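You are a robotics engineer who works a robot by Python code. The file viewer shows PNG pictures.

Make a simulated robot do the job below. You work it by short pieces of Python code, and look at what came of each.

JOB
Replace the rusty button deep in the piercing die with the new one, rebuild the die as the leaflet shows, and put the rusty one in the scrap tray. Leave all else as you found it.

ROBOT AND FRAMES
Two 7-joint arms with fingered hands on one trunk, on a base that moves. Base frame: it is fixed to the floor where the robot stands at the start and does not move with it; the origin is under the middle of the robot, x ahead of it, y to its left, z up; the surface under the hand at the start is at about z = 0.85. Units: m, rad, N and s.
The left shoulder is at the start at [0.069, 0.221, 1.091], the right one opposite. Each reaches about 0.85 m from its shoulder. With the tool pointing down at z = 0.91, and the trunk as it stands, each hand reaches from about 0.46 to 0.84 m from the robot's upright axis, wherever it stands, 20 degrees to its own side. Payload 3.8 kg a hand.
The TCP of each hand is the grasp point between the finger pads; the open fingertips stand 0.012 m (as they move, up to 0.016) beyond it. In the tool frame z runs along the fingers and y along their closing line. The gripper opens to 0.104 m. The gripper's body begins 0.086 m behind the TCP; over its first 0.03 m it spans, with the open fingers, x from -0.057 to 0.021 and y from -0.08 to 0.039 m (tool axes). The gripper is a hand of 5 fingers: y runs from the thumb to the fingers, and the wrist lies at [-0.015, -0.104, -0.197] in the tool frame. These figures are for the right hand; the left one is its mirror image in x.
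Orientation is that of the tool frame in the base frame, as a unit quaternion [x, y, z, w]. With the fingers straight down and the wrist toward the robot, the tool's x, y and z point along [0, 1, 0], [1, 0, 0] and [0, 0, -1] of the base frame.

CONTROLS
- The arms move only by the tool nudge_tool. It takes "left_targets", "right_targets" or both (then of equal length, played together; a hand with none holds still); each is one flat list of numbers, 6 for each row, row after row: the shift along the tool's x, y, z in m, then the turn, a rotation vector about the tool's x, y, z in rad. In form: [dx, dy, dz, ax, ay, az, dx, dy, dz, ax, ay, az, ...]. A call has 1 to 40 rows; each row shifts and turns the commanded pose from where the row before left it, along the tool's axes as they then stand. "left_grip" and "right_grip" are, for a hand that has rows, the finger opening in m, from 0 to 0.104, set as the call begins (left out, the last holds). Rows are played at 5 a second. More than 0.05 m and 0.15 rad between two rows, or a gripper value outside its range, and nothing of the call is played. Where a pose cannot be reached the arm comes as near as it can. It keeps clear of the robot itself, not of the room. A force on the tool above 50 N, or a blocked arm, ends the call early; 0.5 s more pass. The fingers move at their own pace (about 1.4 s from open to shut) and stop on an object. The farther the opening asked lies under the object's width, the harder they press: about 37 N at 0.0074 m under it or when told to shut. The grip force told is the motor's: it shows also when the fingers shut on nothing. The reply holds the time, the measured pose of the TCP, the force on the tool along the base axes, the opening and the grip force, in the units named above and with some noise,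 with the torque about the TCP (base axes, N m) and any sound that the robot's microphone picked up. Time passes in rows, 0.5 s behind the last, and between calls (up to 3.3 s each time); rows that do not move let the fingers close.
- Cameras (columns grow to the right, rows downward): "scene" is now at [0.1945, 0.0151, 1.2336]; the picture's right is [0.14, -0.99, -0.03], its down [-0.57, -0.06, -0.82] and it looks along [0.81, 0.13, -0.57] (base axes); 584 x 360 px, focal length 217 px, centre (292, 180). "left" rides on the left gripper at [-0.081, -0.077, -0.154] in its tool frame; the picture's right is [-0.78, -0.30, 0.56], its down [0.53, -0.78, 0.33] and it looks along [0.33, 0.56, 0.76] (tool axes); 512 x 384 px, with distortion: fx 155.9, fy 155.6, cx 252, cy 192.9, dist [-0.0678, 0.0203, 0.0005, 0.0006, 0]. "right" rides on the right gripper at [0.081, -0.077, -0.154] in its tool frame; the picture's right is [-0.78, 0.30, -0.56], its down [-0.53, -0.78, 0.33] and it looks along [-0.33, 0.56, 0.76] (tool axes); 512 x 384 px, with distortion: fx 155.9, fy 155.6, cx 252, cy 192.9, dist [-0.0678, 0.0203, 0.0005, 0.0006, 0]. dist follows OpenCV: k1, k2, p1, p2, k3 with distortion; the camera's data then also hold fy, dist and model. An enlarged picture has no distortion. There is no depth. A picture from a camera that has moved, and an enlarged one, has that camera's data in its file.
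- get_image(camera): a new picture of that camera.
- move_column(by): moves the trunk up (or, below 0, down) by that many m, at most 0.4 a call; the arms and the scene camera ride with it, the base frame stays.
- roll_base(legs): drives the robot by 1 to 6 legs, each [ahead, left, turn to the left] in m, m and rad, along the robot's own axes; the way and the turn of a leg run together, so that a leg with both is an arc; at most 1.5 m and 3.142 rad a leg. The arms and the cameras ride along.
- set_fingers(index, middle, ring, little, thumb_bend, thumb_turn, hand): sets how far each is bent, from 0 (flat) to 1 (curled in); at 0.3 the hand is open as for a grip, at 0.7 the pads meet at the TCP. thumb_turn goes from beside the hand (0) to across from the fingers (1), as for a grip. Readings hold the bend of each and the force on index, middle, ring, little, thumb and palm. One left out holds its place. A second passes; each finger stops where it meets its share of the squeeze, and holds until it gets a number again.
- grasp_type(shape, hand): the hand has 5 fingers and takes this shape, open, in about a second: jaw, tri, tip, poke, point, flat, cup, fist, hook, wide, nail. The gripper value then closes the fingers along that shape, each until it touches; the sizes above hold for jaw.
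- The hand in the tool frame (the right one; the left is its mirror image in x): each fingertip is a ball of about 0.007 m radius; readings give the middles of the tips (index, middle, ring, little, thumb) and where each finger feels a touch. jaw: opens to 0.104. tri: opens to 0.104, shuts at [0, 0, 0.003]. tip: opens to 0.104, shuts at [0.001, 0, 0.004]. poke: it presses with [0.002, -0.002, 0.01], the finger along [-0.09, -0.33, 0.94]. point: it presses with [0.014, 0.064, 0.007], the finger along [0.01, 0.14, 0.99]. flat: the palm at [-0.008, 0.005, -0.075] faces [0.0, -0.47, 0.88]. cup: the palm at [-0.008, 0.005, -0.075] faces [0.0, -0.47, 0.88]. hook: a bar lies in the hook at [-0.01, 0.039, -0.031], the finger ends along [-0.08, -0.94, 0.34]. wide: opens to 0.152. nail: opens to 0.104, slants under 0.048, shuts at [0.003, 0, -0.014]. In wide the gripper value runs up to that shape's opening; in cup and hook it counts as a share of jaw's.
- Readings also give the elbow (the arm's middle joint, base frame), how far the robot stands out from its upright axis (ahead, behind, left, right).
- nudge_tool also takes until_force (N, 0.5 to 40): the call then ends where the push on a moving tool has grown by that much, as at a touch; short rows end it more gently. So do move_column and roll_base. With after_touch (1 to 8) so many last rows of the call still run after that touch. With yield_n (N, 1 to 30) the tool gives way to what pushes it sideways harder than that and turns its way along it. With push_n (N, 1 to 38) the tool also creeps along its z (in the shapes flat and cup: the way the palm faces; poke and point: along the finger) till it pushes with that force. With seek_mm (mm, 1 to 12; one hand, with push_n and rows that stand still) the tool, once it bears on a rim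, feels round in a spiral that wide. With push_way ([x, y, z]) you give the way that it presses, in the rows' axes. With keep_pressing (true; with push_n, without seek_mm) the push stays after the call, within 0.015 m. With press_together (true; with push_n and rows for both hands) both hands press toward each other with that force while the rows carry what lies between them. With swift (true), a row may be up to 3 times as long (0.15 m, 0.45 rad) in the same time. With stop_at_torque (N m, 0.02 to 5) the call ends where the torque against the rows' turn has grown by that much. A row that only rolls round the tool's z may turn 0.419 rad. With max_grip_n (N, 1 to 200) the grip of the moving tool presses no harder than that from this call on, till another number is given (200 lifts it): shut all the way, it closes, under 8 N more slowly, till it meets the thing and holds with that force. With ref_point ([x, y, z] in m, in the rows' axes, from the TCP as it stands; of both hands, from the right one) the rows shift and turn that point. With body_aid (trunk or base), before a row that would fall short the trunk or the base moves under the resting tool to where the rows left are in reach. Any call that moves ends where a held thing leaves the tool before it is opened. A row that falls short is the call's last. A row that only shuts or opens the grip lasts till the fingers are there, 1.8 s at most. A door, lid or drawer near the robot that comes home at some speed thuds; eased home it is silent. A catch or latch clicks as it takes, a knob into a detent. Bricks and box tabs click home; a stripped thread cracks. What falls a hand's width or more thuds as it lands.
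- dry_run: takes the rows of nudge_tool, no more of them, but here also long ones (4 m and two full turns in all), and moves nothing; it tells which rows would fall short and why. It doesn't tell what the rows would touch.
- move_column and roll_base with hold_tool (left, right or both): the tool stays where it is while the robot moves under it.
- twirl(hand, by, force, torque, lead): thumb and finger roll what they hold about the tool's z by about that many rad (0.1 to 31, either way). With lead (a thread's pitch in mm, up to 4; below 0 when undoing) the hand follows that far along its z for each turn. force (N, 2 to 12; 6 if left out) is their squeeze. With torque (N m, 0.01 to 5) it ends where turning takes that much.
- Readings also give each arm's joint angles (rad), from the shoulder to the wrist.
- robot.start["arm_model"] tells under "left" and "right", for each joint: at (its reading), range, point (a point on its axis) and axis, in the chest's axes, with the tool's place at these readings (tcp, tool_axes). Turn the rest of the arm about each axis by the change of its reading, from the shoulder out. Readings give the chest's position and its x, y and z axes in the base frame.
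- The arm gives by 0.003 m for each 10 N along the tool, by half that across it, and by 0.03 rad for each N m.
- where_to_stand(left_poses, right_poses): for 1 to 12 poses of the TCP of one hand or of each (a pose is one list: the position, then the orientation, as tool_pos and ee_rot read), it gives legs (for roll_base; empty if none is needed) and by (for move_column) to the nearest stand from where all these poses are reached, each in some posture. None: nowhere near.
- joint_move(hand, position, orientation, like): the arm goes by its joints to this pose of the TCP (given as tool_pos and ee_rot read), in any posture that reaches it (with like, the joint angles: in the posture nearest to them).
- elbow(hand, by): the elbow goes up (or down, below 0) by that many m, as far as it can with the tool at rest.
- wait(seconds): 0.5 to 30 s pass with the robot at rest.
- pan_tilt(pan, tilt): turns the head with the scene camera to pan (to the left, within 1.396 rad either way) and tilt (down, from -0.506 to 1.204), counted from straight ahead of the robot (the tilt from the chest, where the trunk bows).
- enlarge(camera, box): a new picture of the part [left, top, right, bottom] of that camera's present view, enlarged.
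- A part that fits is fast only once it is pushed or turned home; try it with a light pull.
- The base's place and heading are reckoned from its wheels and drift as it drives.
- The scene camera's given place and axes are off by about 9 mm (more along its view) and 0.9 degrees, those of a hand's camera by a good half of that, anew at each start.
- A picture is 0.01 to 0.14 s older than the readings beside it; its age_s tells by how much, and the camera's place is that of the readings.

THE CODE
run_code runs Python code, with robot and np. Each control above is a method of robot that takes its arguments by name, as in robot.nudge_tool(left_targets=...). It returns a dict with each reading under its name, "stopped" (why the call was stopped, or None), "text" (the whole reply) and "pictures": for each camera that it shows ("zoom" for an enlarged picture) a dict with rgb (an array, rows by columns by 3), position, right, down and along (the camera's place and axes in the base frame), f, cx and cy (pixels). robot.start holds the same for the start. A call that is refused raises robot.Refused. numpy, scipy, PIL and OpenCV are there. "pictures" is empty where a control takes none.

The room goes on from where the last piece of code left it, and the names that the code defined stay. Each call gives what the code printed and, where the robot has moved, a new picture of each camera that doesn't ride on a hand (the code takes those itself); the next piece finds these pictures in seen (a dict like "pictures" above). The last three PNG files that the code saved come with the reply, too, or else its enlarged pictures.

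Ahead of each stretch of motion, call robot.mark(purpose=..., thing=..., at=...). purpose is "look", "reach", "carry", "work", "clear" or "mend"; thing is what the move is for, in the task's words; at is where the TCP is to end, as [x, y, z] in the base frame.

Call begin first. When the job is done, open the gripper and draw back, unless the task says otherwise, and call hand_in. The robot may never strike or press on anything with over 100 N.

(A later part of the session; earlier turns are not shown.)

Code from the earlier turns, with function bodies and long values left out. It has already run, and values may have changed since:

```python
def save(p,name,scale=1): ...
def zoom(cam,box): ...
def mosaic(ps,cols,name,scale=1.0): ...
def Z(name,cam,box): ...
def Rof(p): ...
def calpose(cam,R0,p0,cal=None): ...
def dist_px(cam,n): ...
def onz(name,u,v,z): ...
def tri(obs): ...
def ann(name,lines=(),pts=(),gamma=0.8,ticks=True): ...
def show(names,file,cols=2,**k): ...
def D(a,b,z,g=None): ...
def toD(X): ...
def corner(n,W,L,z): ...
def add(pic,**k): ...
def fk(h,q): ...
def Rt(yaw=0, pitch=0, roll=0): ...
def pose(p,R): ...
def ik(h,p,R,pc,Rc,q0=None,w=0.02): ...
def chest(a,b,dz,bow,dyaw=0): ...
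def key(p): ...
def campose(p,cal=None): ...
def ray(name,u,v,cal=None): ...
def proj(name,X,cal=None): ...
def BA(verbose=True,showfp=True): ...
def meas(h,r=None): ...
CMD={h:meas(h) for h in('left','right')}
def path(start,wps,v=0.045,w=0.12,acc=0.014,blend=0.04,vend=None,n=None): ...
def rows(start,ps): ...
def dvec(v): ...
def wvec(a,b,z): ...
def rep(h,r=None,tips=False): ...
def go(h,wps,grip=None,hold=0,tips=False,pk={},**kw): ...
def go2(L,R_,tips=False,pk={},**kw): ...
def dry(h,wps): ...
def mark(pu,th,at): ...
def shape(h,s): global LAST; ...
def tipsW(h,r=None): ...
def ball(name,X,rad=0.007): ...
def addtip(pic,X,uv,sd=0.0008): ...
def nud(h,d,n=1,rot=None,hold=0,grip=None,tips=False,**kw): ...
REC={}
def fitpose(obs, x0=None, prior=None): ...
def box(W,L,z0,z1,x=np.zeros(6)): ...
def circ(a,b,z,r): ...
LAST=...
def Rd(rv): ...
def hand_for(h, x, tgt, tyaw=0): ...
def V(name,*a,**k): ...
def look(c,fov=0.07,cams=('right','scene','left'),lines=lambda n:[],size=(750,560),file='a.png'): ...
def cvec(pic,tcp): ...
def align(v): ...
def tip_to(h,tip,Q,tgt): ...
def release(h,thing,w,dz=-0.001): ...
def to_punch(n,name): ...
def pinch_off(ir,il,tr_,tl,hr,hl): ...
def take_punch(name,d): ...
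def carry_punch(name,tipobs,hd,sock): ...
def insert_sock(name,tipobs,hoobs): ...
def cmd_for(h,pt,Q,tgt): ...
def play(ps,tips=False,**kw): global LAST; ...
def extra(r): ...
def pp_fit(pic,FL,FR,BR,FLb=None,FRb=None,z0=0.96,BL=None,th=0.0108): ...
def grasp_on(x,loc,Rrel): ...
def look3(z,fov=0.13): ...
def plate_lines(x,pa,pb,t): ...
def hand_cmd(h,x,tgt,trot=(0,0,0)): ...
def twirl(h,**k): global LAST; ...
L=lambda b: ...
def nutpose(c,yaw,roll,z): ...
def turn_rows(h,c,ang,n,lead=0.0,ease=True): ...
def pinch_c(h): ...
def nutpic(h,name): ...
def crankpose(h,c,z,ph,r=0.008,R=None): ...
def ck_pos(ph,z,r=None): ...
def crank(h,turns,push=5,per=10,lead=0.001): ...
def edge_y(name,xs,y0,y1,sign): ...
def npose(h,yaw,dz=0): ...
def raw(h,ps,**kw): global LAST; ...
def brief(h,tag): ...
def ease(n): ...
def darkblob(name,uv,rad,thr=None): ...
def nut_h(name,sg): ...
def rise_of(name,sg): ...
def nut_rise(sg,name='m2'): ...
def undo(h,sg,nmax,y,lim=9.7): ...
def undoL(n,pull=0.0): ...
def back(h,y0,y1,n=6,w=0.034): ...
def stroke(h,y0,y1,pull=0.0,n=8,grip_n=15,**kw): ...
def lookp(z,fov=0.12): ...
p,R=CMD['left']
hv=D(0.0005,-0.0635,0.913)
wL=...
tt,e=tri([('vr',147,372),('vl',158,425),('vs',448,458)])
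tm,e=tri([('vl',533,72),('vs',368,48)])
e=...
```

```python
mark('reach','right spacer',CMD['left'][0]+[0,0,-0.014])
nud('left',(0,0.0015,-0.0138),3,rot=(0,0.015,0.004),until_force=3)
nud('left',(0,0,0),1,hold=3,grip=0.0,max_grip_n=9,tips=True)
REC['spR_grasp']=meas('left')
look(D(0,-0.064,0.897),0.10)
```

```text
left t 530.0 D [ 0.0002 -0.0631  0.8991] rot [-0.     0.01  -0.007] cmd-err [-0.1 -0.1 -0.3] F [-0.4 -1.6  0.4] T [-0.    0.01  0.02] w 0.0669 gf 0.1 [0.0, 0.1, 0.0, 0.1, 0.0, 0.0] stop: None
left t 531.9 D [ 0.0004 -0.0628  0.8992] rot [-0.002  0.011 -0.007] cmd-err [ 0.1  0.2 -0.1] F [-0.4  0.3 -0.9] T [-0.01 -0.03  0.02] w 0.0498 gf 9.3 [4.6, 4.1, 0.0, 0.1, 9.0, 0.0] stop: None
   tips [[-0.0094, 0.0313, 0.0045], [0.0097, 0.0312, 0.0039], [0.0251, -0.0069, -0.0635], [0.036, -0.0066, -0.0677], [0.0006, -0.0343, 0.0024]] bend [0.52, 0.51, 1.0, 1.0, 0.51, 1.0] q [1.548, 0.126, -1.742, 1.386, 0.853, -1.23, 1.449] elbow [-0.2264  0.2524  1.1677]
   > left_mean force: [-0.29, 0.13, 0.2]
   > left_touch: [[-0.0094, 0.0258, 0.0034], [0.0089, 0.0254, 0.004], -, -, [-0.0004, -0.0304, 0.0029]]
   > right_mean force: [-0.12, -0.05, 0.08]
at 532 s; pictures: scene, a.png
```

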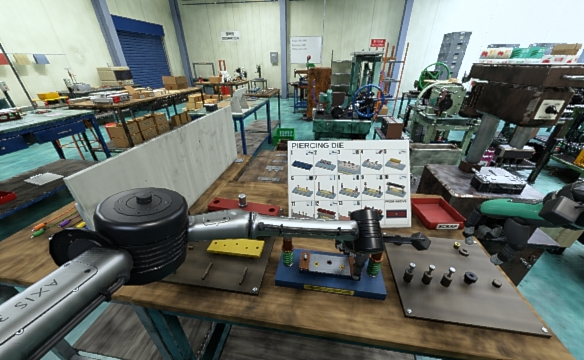

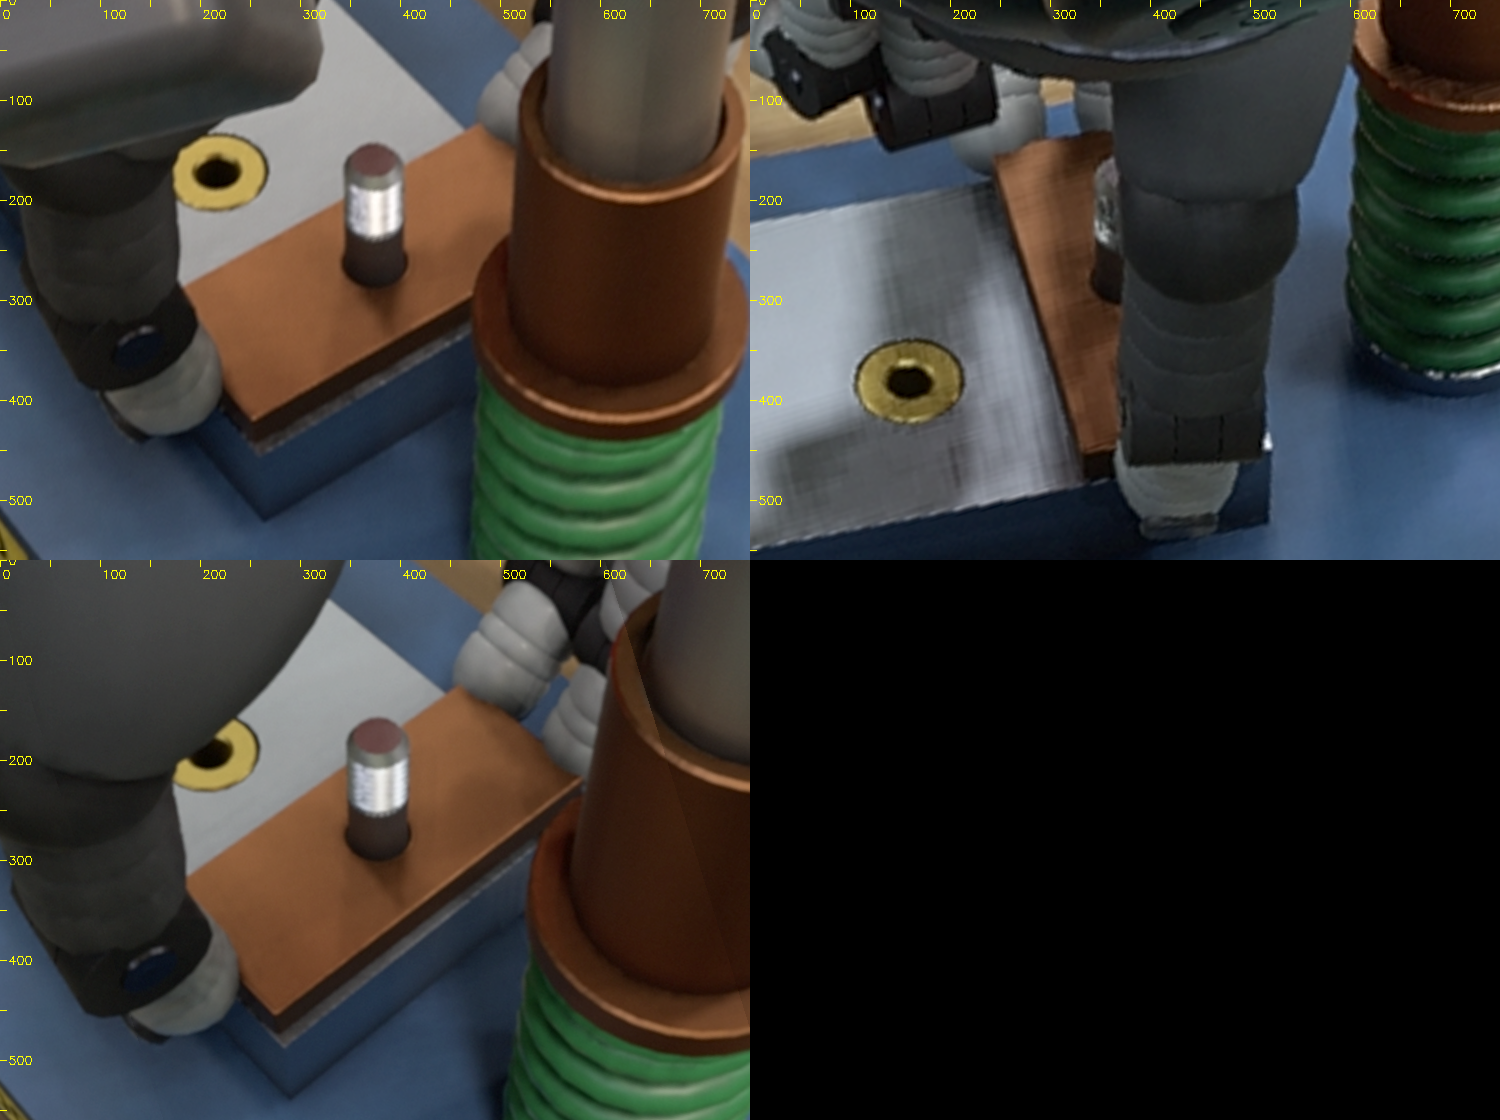

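```python
p,R=CMD['left']; mark('carry','right spacer off its stud',p+[0,0,0.036])
go('left',[(p+[0,0,0.036],R)],pk=dict(v=0.005,acc=0.002,vend=0.005),until_force=5,tips=True)
look(D(0,-0.064,0.92),0.11)
```

```text
left t 534.1 D [-0.0011 -0.0617  0.9358] rot [-0.002  0.011 -0.007] cmd-err [-1.4  1.2  0.5] F [-0.4 -0.8 -0.6] T [-0.01 -0.03 -0.03] w 0.0497 gf 9.1 [4.6, 4.1, 0.0, 0.1, 8.4, 0.0] stop: None
   tips [[-0.0094, 0.0313, 0.0045], [0.0097, 0.0312, 0.0039], [0.0249, -0.004, -0.0652], [0.0372, -0.0059, -0.0704], [0.0006, -0.0343, 0.0024]] bend [0.51, 0.51, 1.0, 1.0, 0.51, 1.0] q [1.593, 0.145, -1.691, 1.426, 0.894, -1.288, 1.417] elbow [-0.2212  0.2574  1.1821]
   > left_touch: [[-0.0082, 0.0263, 0.0049], [0.0086, 0.0257, 0.0034], -, -, [-0.0003, -0.0302, 0.0042]]
at 534 s; pictures: scene, a.png
```

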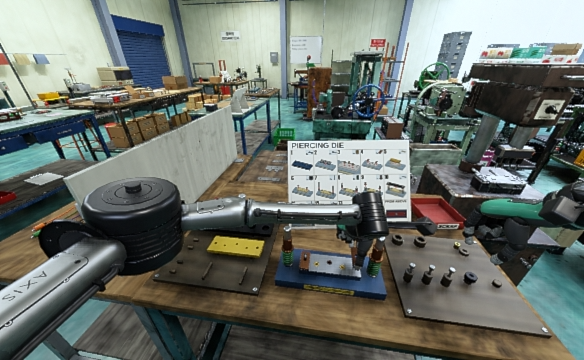

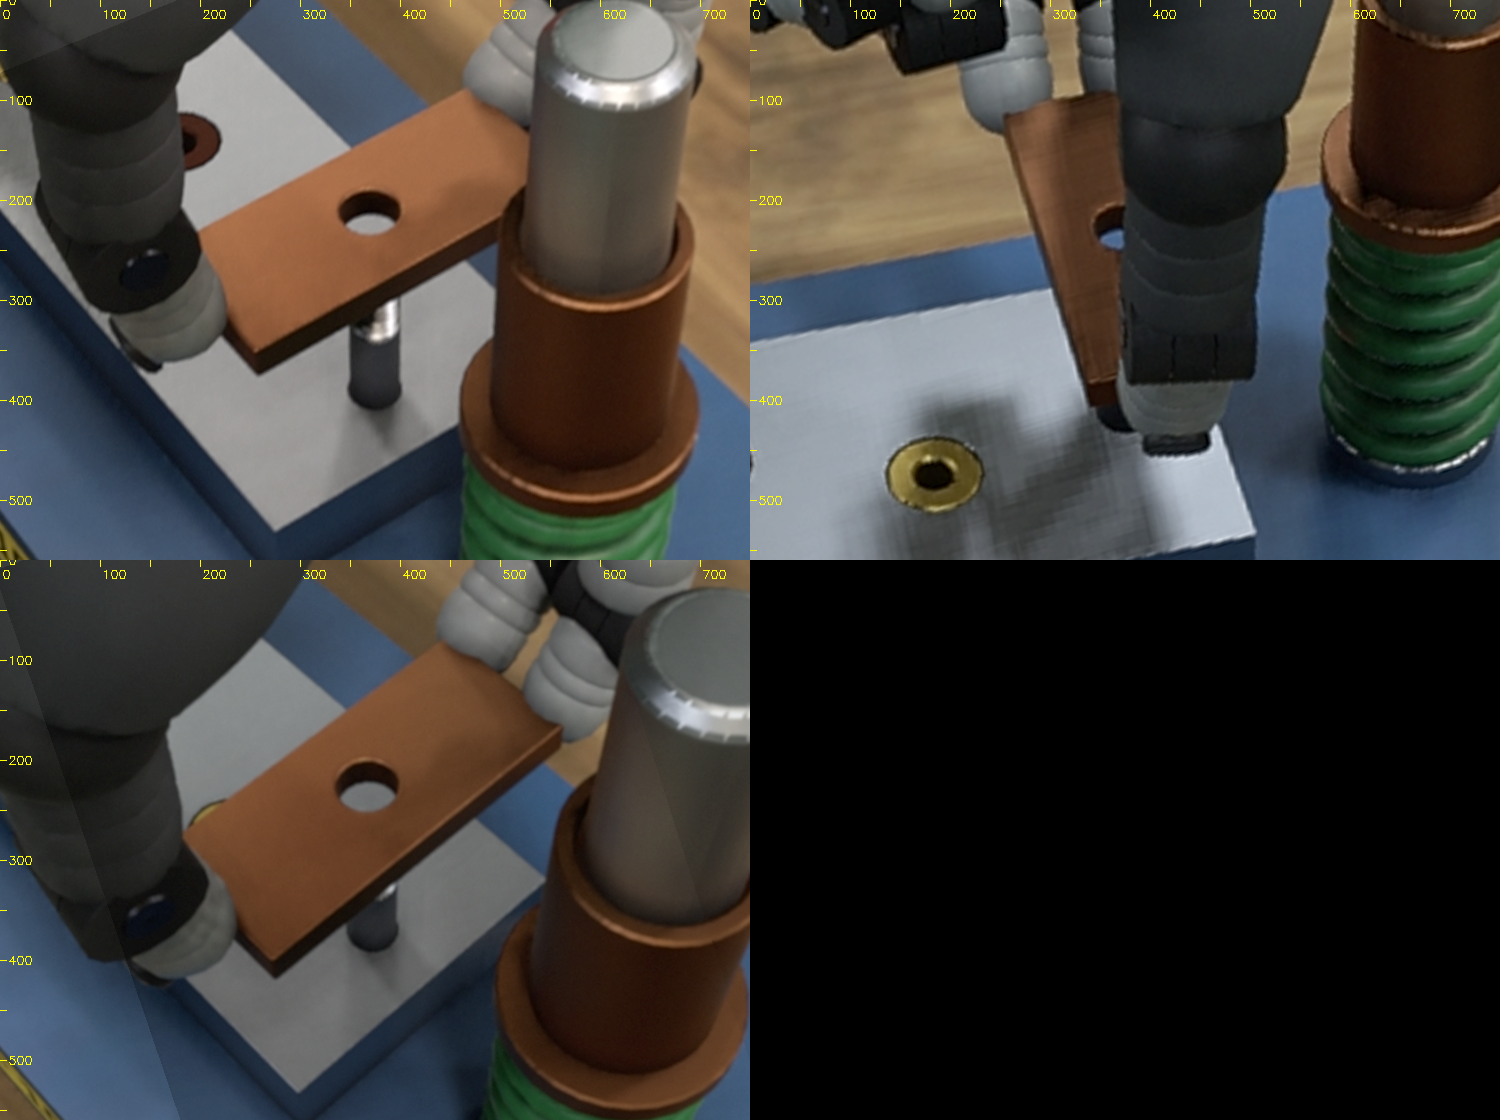

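```python
ua,ub=0.0278,0.0119
x=fitpose([('vr',(0,0,0),369,211),('vl',(0,0,0),366,224),('vr',(-ua,-ub,0),259,348),('vl',(-ua,-ub,0),275,398),('vl',(ua,-ub,0),562,165),('vs',(ua,ub,0),253,116),('vl',(ua,ub,0),443,84),('vr',(ua,ub,0),468,88),('vs',(-ua,ub,0),333,381)],[0,-0.064,0.933,0,0,0])
REC['spR_hold']=(meas('left'),x)
pT,RT=hand_cmd('left',x,(-0.0497,0.410,0.872+0.006+0.014))
p,R=CMD['left']
wL=[(D(0,-0.05,1.0),R),(D(-0.005,0.0,1.04),R),(D(-0.035,0.33,1.035),RT),(pT+[0,0,0.05],RT),(pT,RT)]
hvR=D(-0.001,0.064,0.913)
wR=[(D(-0.02,-0.2,1.04),Rt(0.35)),(D(-0.002,0.02,1.04),Rt(0.08)),(D(-0.001,0.06,0.975),Rt()),(hvR,Rt())]
def both(wL,wR,pk=dict(v=0.04,acc=0.008,vend=0.007),lead='left',lag=3):
    A=path(CMD['right'],wR,**pk); B=path(CMD['left'],wL,**pk)
    if lead=='left': n=max(len(B),len(A)+lag); B=path(CMD['left'],wL,n=n,**pk); A=[CMD['right']]*(n-len(A))+A
    else: n=max(len(A),len(B)+lag); A=path(CMD['right'],wR,n=n,**pk); B=[CMD['left']]*(n-len(B))+B
    print(n,'min tcp',min(np.linalg.norm(a[0]-b[0]) for a,b in zip(A,B)).round(3),'min cam',min(np.linalg.norm(a[0]+a[1]@[0.081,-0.077,-0.154]-b[0]-b[1]@[-0.081,-0.077,-0.154]) for a,b in zip(A,B)).round(3))
    t=robot.dry_run(left_targets=rows(CMD['left'],B),right_targets=rows(CMD['right'],A))['text']; print(t.split('\n')[0])
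    return {'left':B,'right':A},'every row is in reach' in t
PS,ok=both(wL,wR)
```

```text
pose [-0.0006 -0.0629  0.9333 -0.0879  0.0177  0.0115] res [-1.9  4.7  0.5  1.5 -5.3  2.1 -1.6 -1.2  2.6 -3.4 -8.5 -3.   2.2 -3.4  0.6  7.5  3.6 -4.1]
20 min tcp 0.245 min cam 0.138
every row is in reach
at 534 s; pictures: scene
```

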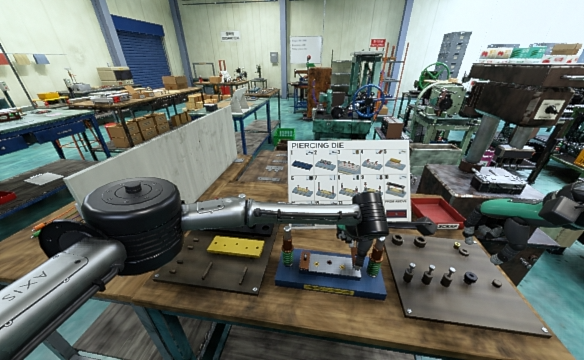

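```python
x[3:]=0
pT,RT=hand_cmd('left',x,(-0.0497,0.410,0.872+0.006+0.014))
wL=[(D(0,-0.05,1.0),R),(D(-0.005,0.0,1.04),R),(D(-0.035,0.33,1.035),RT),(pT+[0,0,0.05],RT),(pT,RT)]
PS,ok=both(wL,wR)
if ok:
    mark('carry','right spacer to its rest; right hand to the left spacer',pT)
    shape('right','tri')
    play(PS,tips=True,right_grip=0.067)
    V('p1','scene',D(-0.05,0.41,0.882),0.1,maxtiles=4); V('p2','left',D(-0.05,0.41,0.882),0.1,maxtiles=4)
    V('vs','scene',D(0,0.064,0.902),0.11,maxtiles=4); V('vr','right',D(0,0.064,0.902),0.11,maxtiles=4); V('vl','left',D(0,0.064,0.902),0.11,maxtiles=4)
    show(['p1','p2','vs','vr','vl'],'a.png',2,gamma=.6)
```

```text
20 min tcp 0.245 min cam 0.138
every row is in reach
right t 535.0 D [-0.0409 -0.2885  1.0307] rot [ 0.003 -0.002  0.402] cmd-err [-0.6  0.6  1. ] F [-0.2  0.4  0.1] T [ 0.06 -0.01 -0.04] w 0.0936 gf 0.1 [0.1, 0.0, 0.0, 0.0, 0.0, 0.0] stop: None
   tips [[0.0085, 0.0588, 0.0032], [-0.0091, 0.0552, 0.004], [-0.025, -0.0066, -0.0563], [-0.0372, -0.0075, -0.0607], [0.0006, -0.0587, 0.0026]] bend [0.31, 0.34, 0.95, 0.96, 0.35, 0.98] q [0.892, 1.276, -0.628, 1.897, 1.37, -1.176, 0.113] elbow [-0.4235 -0.4726  1.1487]
   > left_touch: [[-0.0088, 0.026, 0.0038], [0.0096, 0.0259, 0.0038], -, -, [0.0005, -0.03, 0.0041]]
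left t 537.2 D [-0.0099  0.0386  1.0405] rot [-0.002  0.014  0.002] cmd-err [  39.4 -371.9  146.3] F [-0.3 -1.3  0.6] T [ 0.04 -0.02  0.02] w 0.0232 gf 0.1 [0.0, 0.1, 0.0, 0.0, 0.0, 0.0] stop: stopped in row 8 (left hand): the held thing left the tool; the commanded pose is now the measured one
   tips [[-0.009, 0.0189, 0.0038], [0.0089, 0.0191, 0.0041], [0.024, -0.0078, -0.0564], [0.0356, -0.0083, -0.062], [0.0001, -0.0196, 0.0029]] bend [0.6, 0.6, 0.95, 0.96, 0.61, 1.0] q [1.756, 0.503, -1.573, 1.744, 1.061, -1.4, 1.288] elbow [-0.245   0.3587  1.2258]
right t 537.2 D [-0.0311 -0.2434  1.0351] rot [ 0.007 -0.     0.372] cmd-err [ -30.1 -307.4  122.1] F [-0.6 -0.3  0.6] T [ 0.04 -0.03  0.01] w 0.0655 gf 0.0 [0.0, 0.0, 0.0, 0.0, 0.0, 0.0] stop: stopped in row 8 (left hand): the held thing left the tool; the commanded pose is now the measured one
   tips [[0.0089, 0.0409, 0.0042], [-0.0091, 0.0409, 0.0045], [-0.025, -0.0066, -0.0563], [-0.0357, -0.0075, -0.0625], [0.0, -0.0407, 0.0035]] bend [0.44, 0.44, 0.95, 0.96, 0.45, 0.99] q [0.97, 1.129, -0.663, 1.925, 1.23, -1.285, 0.265] elbow [-0.3892 -0.4548  1.128 ]
   > heard: thud
at 538 s; pictures: scene, a.png
```

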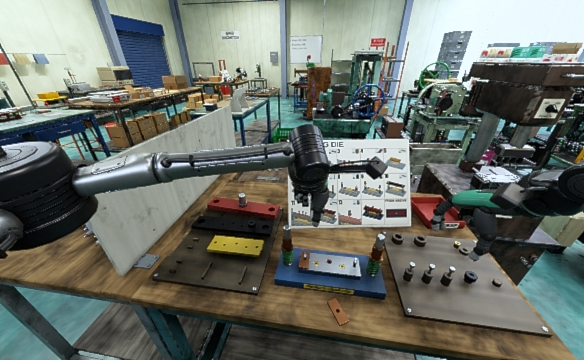

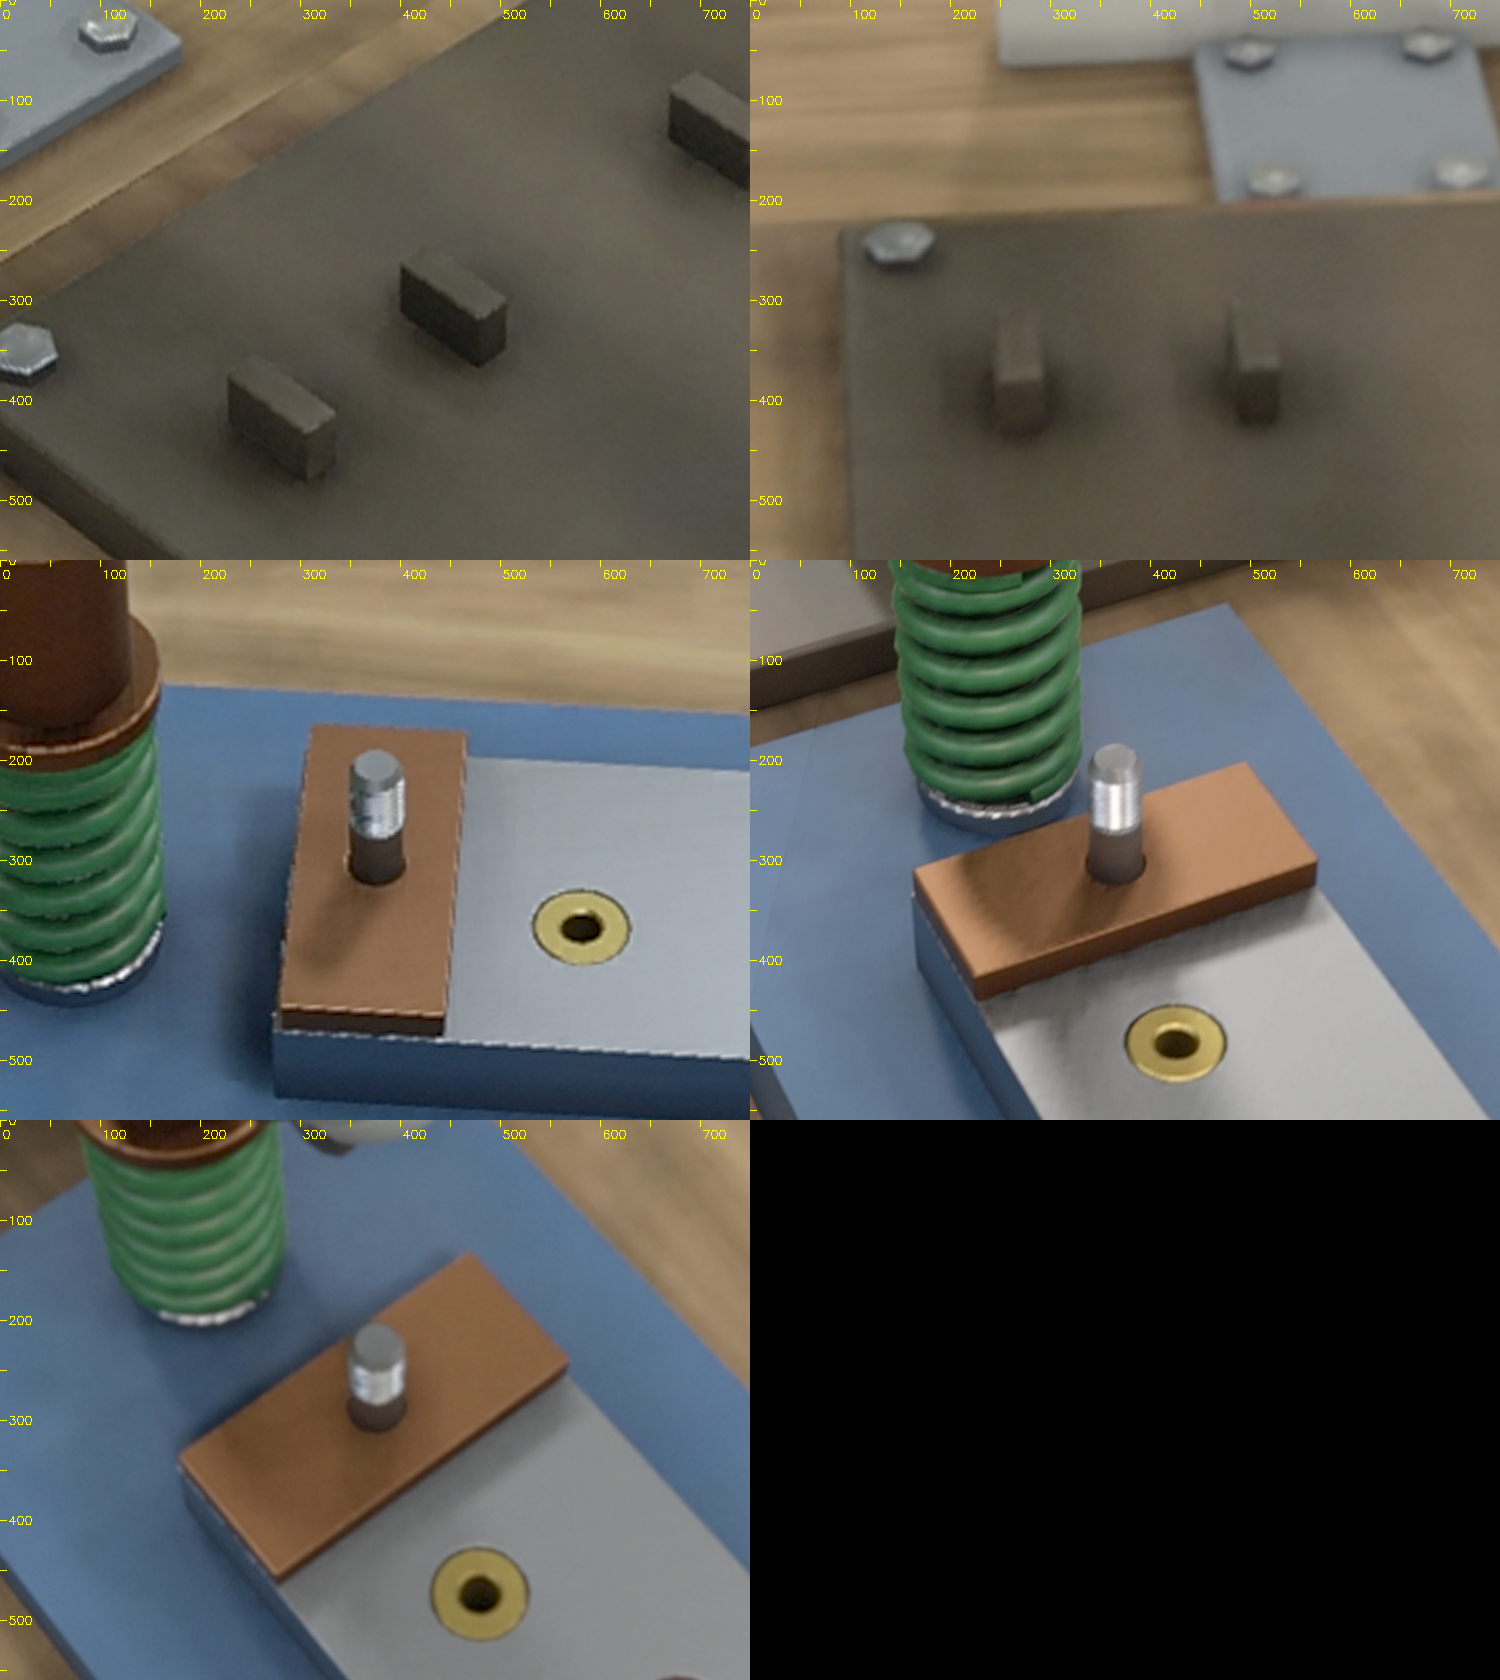

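```python
V('w','scene',D(-0.07,0,0.87),0.36,(1500,900),maxtiles=5); V('vl','left',D(-0.12,-0.02,0.855),0.12,maxtiles=4); V('vr','right',D(-0.12,-0.02,0.855),0.12,maxtiles=4)
mosaic([ann('w',gamma=.7),np.hstack([ann('vr',gamma=.7),ann('vl',gamma=.7)])],1,'a.png')
```

```text
at 538 s; pictures: a.png
```

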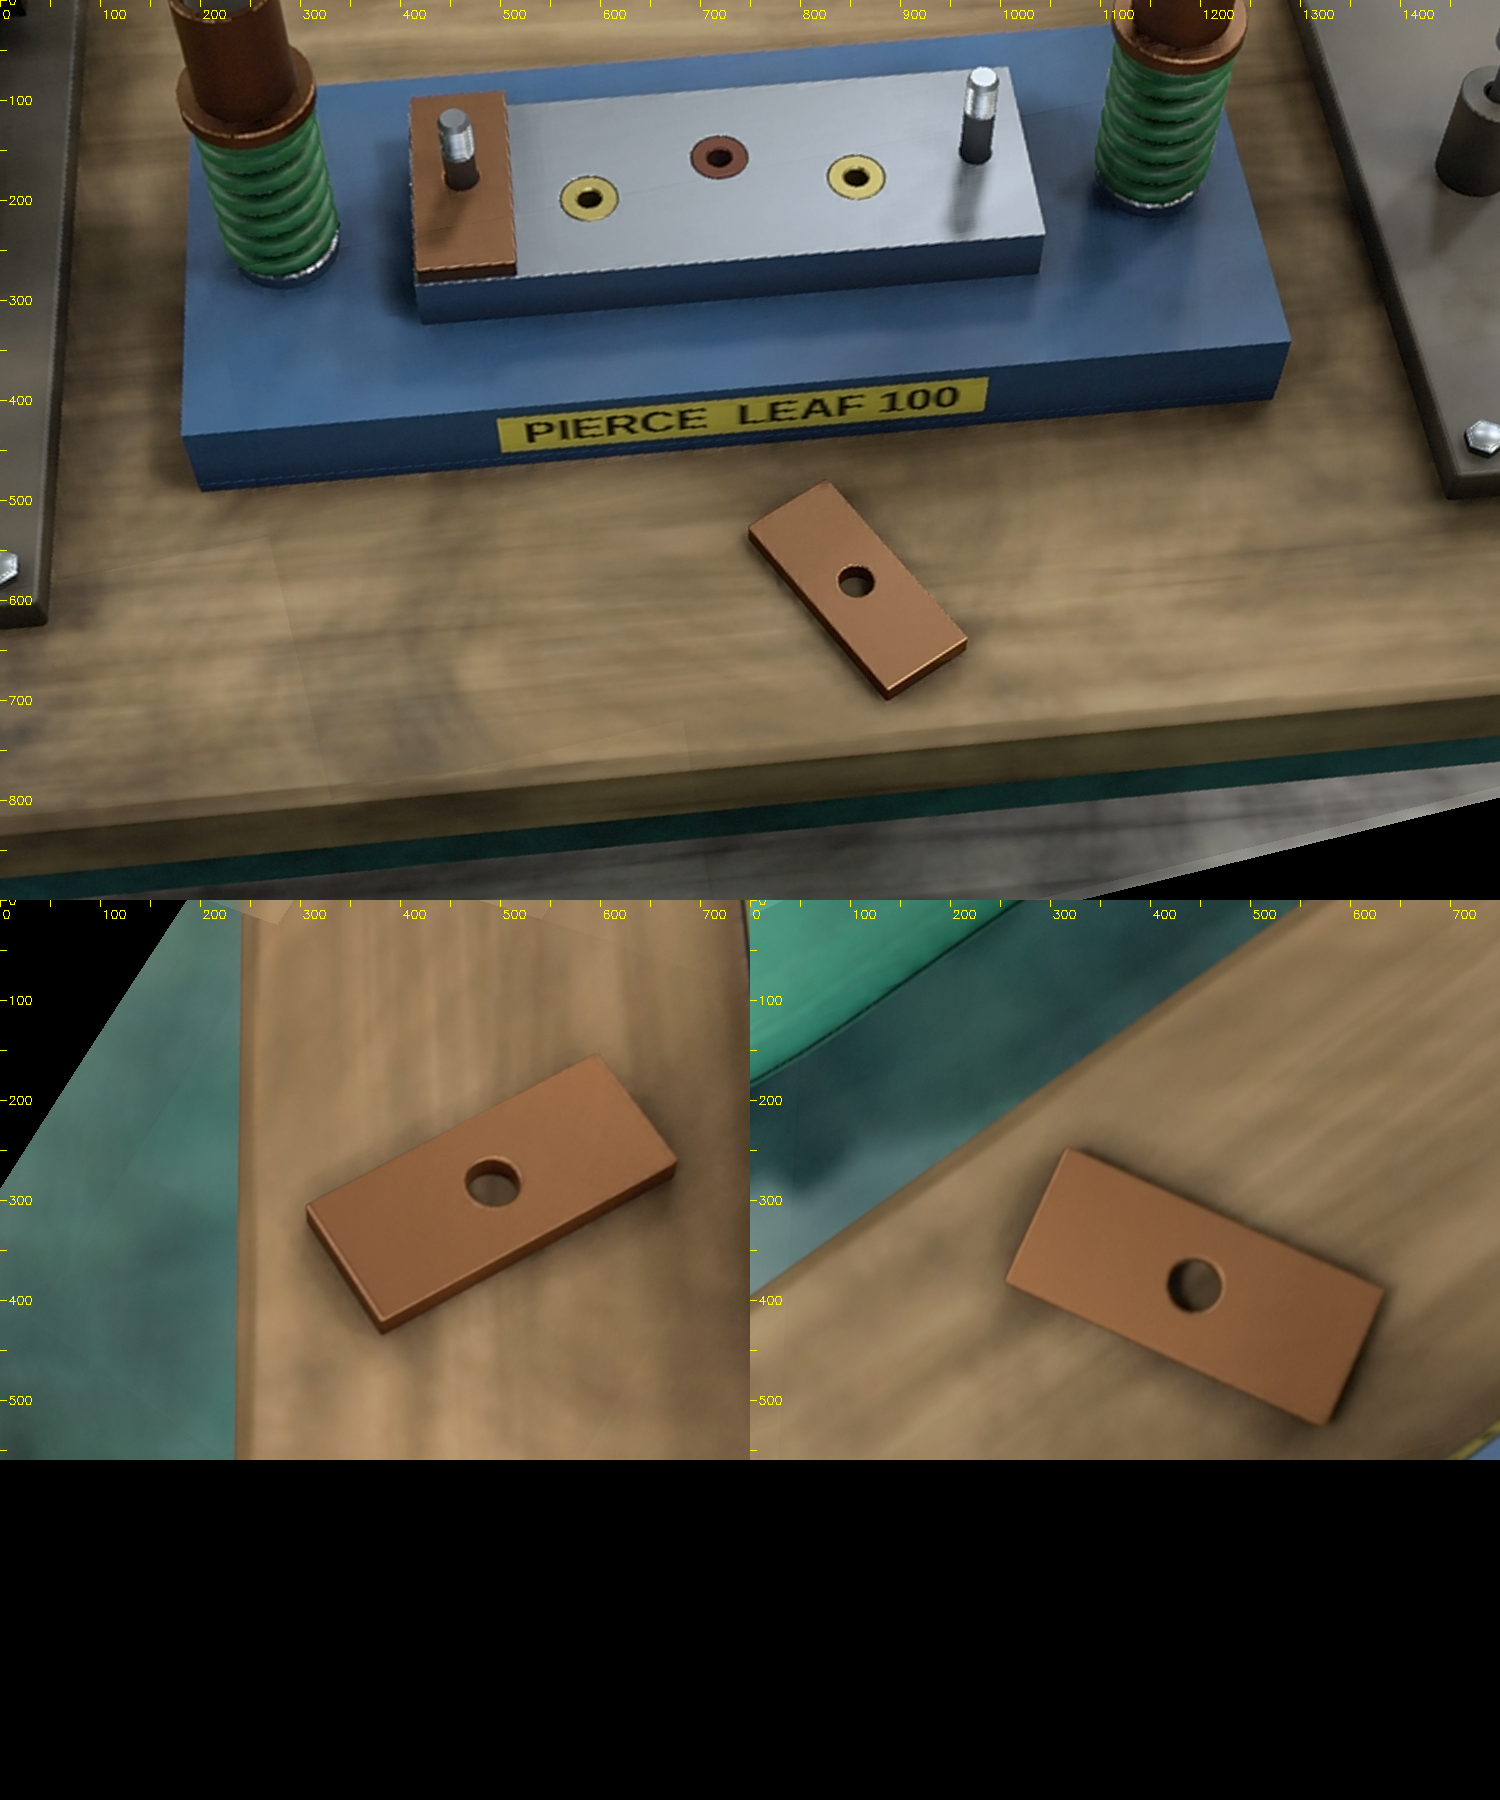

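```python
xs=fitpose([('w',(0,0,0),856,581),('w',(ua,ub,0),749,527),('w',(ua,-ub,0),827,480),('w',(-ua,-ub,0),967,637),('w',(-ua,ub,0),887,689),
 ('vr',(0,0,0),493,282),('vr',(ua,ub,0),597,153),('vr',(ua,-ub,0),677,260),('vr',(-ua,-ub,0),382,421),('vr',(-ua,ub,0),307,305),
 ('vl',(0,0,0),445,385),('vl',(ua,ub,0),635,391),('vl',(ua,-ub,0),576,526),('vl',(-ua,-ub,0),256,379),('vl',(-ua,ub,0),318,247)],[-0.11,-0.03,0.855,0,0,0.5],prior=[.05,.05,.05,.01,.01,1])
REC['sp_table']=xs; print('edge',toD(onz('w',900,745,0.85)))
wL=[(D(-0.02,0.2,1.04),Rt(-0.25)),(D(-0.02,0.32,1.03),Rt(-0.4))]
wR=[(D(-0.002,0.02,1.04),Rt(0.08)),(D(-0.001,0.06,0.975),Rt()),(hvR,Rt())]
PS,ok=both(wL,wR,lag=1)
if ok:
    mark('reach','left spacer',hvR+[0,0,-0.018])
    play(PS,tips=True,right_grip=0.067,left_grip=0.067)
    look(D(0,0.064,0.902),0.11)
```

```text
pose [-0.1005 -0.0212  0.8556 -0.0075  0.0022  0.5188] res [-4.2  0.3 -5.8 -0.4 -4.9 -1.4 -3.2  0.7 -3.8  1.1  4.4  1.   5.2  0.2  6.7  1.7  3.7  0.3  2.2 -0.4 -3.9 -2.4 -3.6 -4.3 -4.8 -2.  -5.3 -0.4 -5.  -3.5]
edge [-0.1421 -0.0272  0.85  ]
16 min tcp 0.219 min cam 0.094
every row is in reach
left t 541.5 D [-0.019   0.3237  1.0296] rot [-0.006 -0.008 -0.397] cmd-err [ 1.   3.7 -0.4] F [-0.4  0.2 -0.1] T [-0.   -0.02 -0.01] w 0.0691 gf 0.1 [0.0, 0.1, 0.0, 0.0, 0.1, 0.0] stop: None
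   tips [[-0.0084, 0.0403, 0.0046], [0.0095, 0.0417, 0.0044], [0.0244, -0.0067, -0.0551], [0.0356, -0.0083, -0.062], [0.0, -0.0422, 0.0029]] bend [0.44, 0.44, 0.95, 0.96, 0.44, 0.99] q [1.67, 1.304, -1.508, 1.829, 1.504, -0.995, 0.152] elbow [-0.4076  0.521   1.2043]
right t 541.5 D [-0.0008  0.0662  0.9133] rot [-0.001 -0.004  0.002] cmd-err [0.2 2.2 0.3] F [ 0.5 -0.   0.6] T [0.02 0.02 0.01] w 0.0655 gf 0.1 [0.1, 0.0, 0.0, 0.1, 0.0, 0.0] stop: None
   tips [[0.0089, 0.0409, 0.0042], [-0.0091, 0.0409, 0.0045], [-0.025, -0.0066, -0.0563], [-0.0357, -0.0075, -0.0625], [0.0, -0.0407, 0.0035]] bend [0.44, 0.44, 0.95, 0.96, 0.45, 0.99] q [1.121, 0.225, -1.189, 1.545, 0.438, -1.494, 1.121] elbow [-0.2582 -0.2362  1.0599]
at 542 s; pictures: scene, a.png
```

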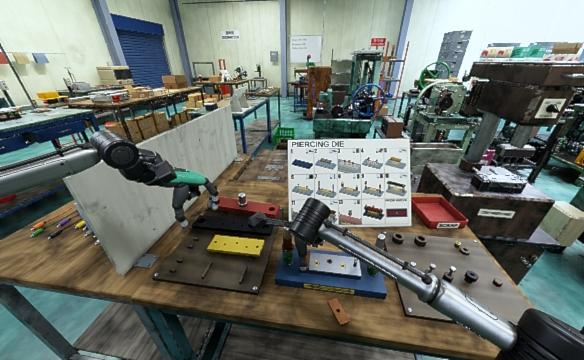

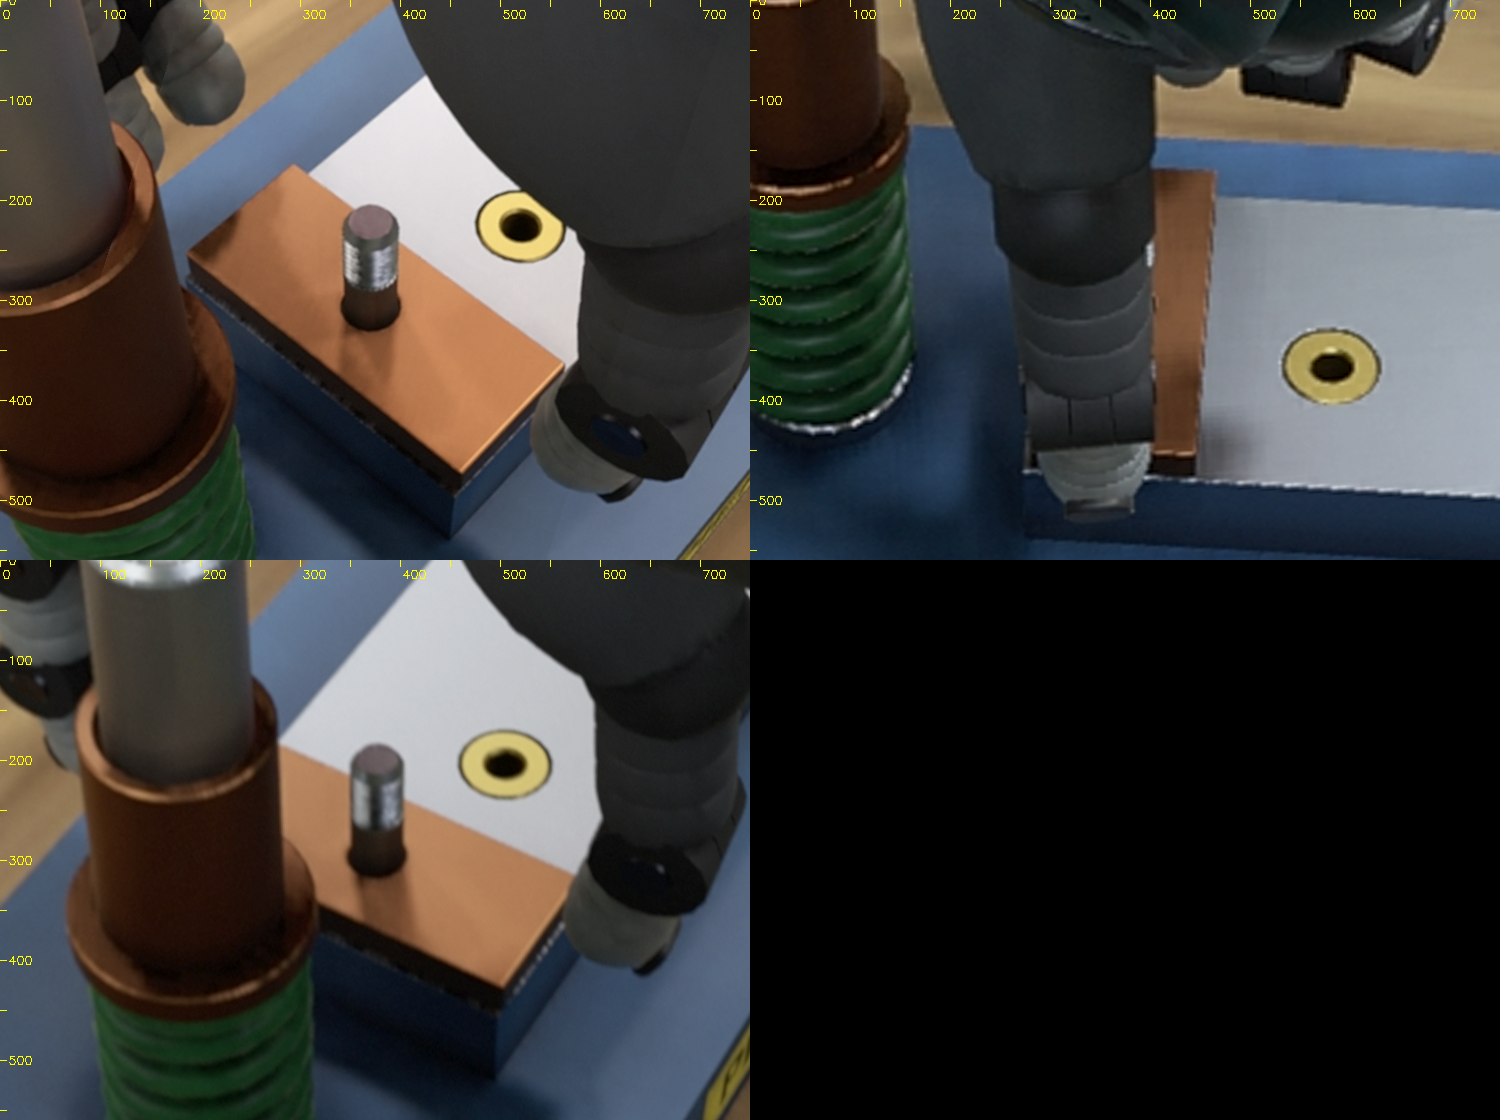

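```python
print('own cam',toD(onz('vr',371,220,0.918)),[toD(onz('vr',u,v,0.8965)).round(4) for u,v in [(460,472),(565,362),(295,164),(188,255)]])
tt,e=tri([('vr',582,440),('vl',615,360),('vs',342,462)]); print('thumb',toD(tt),e)
print('corner',toD(tri([('vr',460,472),('vl',503,427),('vs',275,450)])[0]),toD(tri([('vr',565,362),('vs',446,455)])[0]),'stud',toD(tri([('vr',371,220),('vl',377,199)])[0]))
```

```text
own cam [-0.0002  0.0651  0.918 ] [array([-0.0277,  0.077 ,  0.8965]), array([-0.0276,  0.0533,  0.8965]), array([0.0273, 0.0533, 0.8965]), array([0.0269, 0.0772, 0.8965])]
thumb [-0.0397  0.0662  0.9087] [0.0014 0.0013 0.0004]
corner [-0.0281  0.0763  0.8972] [-0.027   0.0522  0.895 ] stud [-0.0039  0.0694  0.9263]
at 542 s; pictures: none, as the robot has not moved
```

```python
mark('reach','left spacer',CMD['right'][0]+[0,0,-0.0185])
nud('right',(0,-0.0012,-0.0186),4,rot=(0,-0.012,0),until_force=3)
nud('right',(0,0,0),1,hold=3,grip=0.0,max_grip_n=8,tips=True)
REC['spL_grasp']=meas('right')
p,R=meas('right'); print([toD(t).round(4) for t in tipsW('right')[[0,1,4]]]); print([toD(np.array(t)@R.T+p).round(4) for t in LAST['right_touch'] if t])
look(D(0,0.064,0.897),0.10)
```

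```text
right t 542.7 D [-0.002   0.0651  0.8949] rot [-0.001 -0.012  0.002] cmd-err [-1.1  1.5  0.4] F [-0.6  0.   0.1] T [-0.02  0.03  0.03] w 0.0655 gf 0.0 [0.0, 0.1, 0.0, 0.0, 0.1, 0.1] stop: None
right t 544.6 D [-0.0016  0.0652  0.8947] rot [-0.001 -0.012  0.002] cmd-err [-0.3  1.1  0.1] F [-0.1 -0.3  0.4] T [ 0.01 -0.02 -0.01] w 0.0503 gf 8.3 [3.8, 3.9, 0.0, 0.0, 7.5, 0.1] stop: None
   tips [[0.0085, 0.0319, 0.0037], [-0.0083, 0.0325, 0.0049], [-0.0238, -0.0075, -0.0632], [-0.0363, -0.0082, -0.068], [0.0001, -0.0342, 0.0031]] bend [0.51, 0.51, 1.0, 1.0, 0.51, 1.0] q [1.107, 0.236, -1.225, 1.534, 0.421, -1.45, 1.147] elbow [-0.2626 -0.2396  1.0542]
   > left_mean force: [-0.04, -0.08, -0.07]
   > right_mean force: [0.09, -0.02, 0.01]
   > right_touch: [[0.0081, 0.0272, 0.0036], [-0.0079, 0.0274, 0.0046], -, -, [0.0004, -0.0284, 0.0027]]
[array([0.0303, 0.0738, 0.8914]), array([0.0309, 0.057 , 0.8902]), array([-0.0358,  0.0653,  0.8912])]
[array([0.0256, 0.0734, 0.8914]), array([0.0258, 0.0574, 0.8904]), array([-0.03  ,  0.0656,  0.8917])]
at 545 s; pictures: scene, a.png
```

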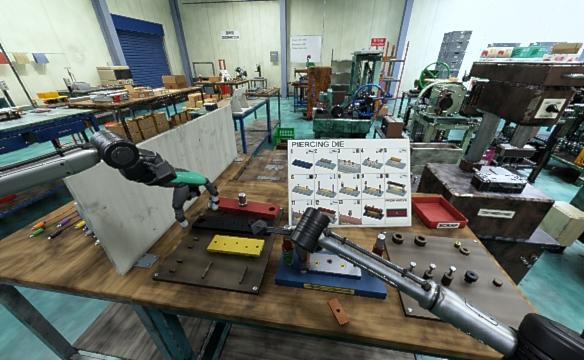

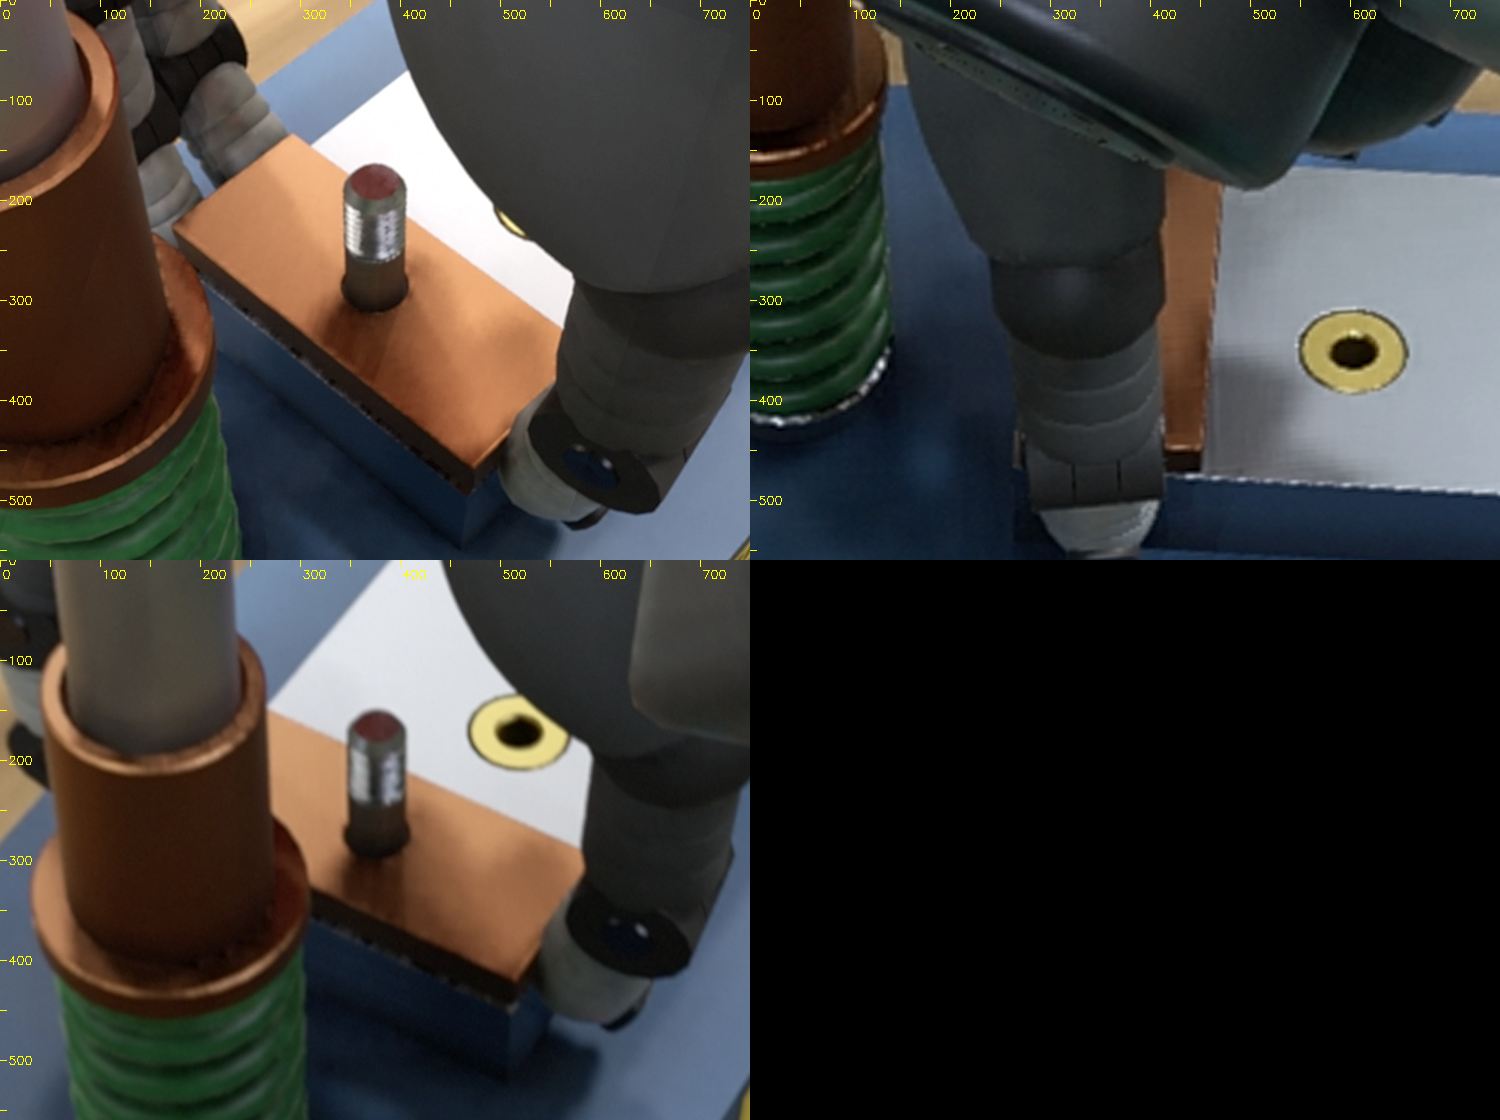

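```python
p,R=CMD['right']; mark('carry','left spacer off its stud',p+[0,0,0.038])
go('right',[(p+[0,0,0.038],R)],pk=dict(v=0.005,acc=0.0015,vend=0.005),until_force=8,tips=True)
look(D(0,0.064,0.92),0.11)
```

```text
right t 547.0 D [-0.0016  0.0651  0.9332] rot [-0.001 -0.012  0.002] cmd-err [-0.2  0.6  0.5] F [ 0.6  0.1 -0.6] T [-0.03  0.02 -0.02] w 0.0496 gf 8.3 [3.7, 3.5, 0.0, 0.0, 7.1, 0.1] stop: None
   tips [[0.0088, 0.0312, 0.0036], [-0.0085, 0.031, 0.0035], [-0.0248, -0.0057, -0.0658], [-0.0371, -0.0058, -0.07], [0.0001, -0.0342, 0.0031]] bend [0.51, 0.52, 1.0, 1.0, 0.51, 1.0] q [1.152, 0.229, -1.178, 1.567, 0.461, -1.525, 1.119] elbow [-0.2546 -0.2355  1.0697]
   > right_touch: [[0.0093, 0.0273, 0.004], [-0.0079, 0.0259, 0.0044], -, -, [0.0002, -0.0289, 0.0033]]
at 547 s; pictures: scene, a.png
```

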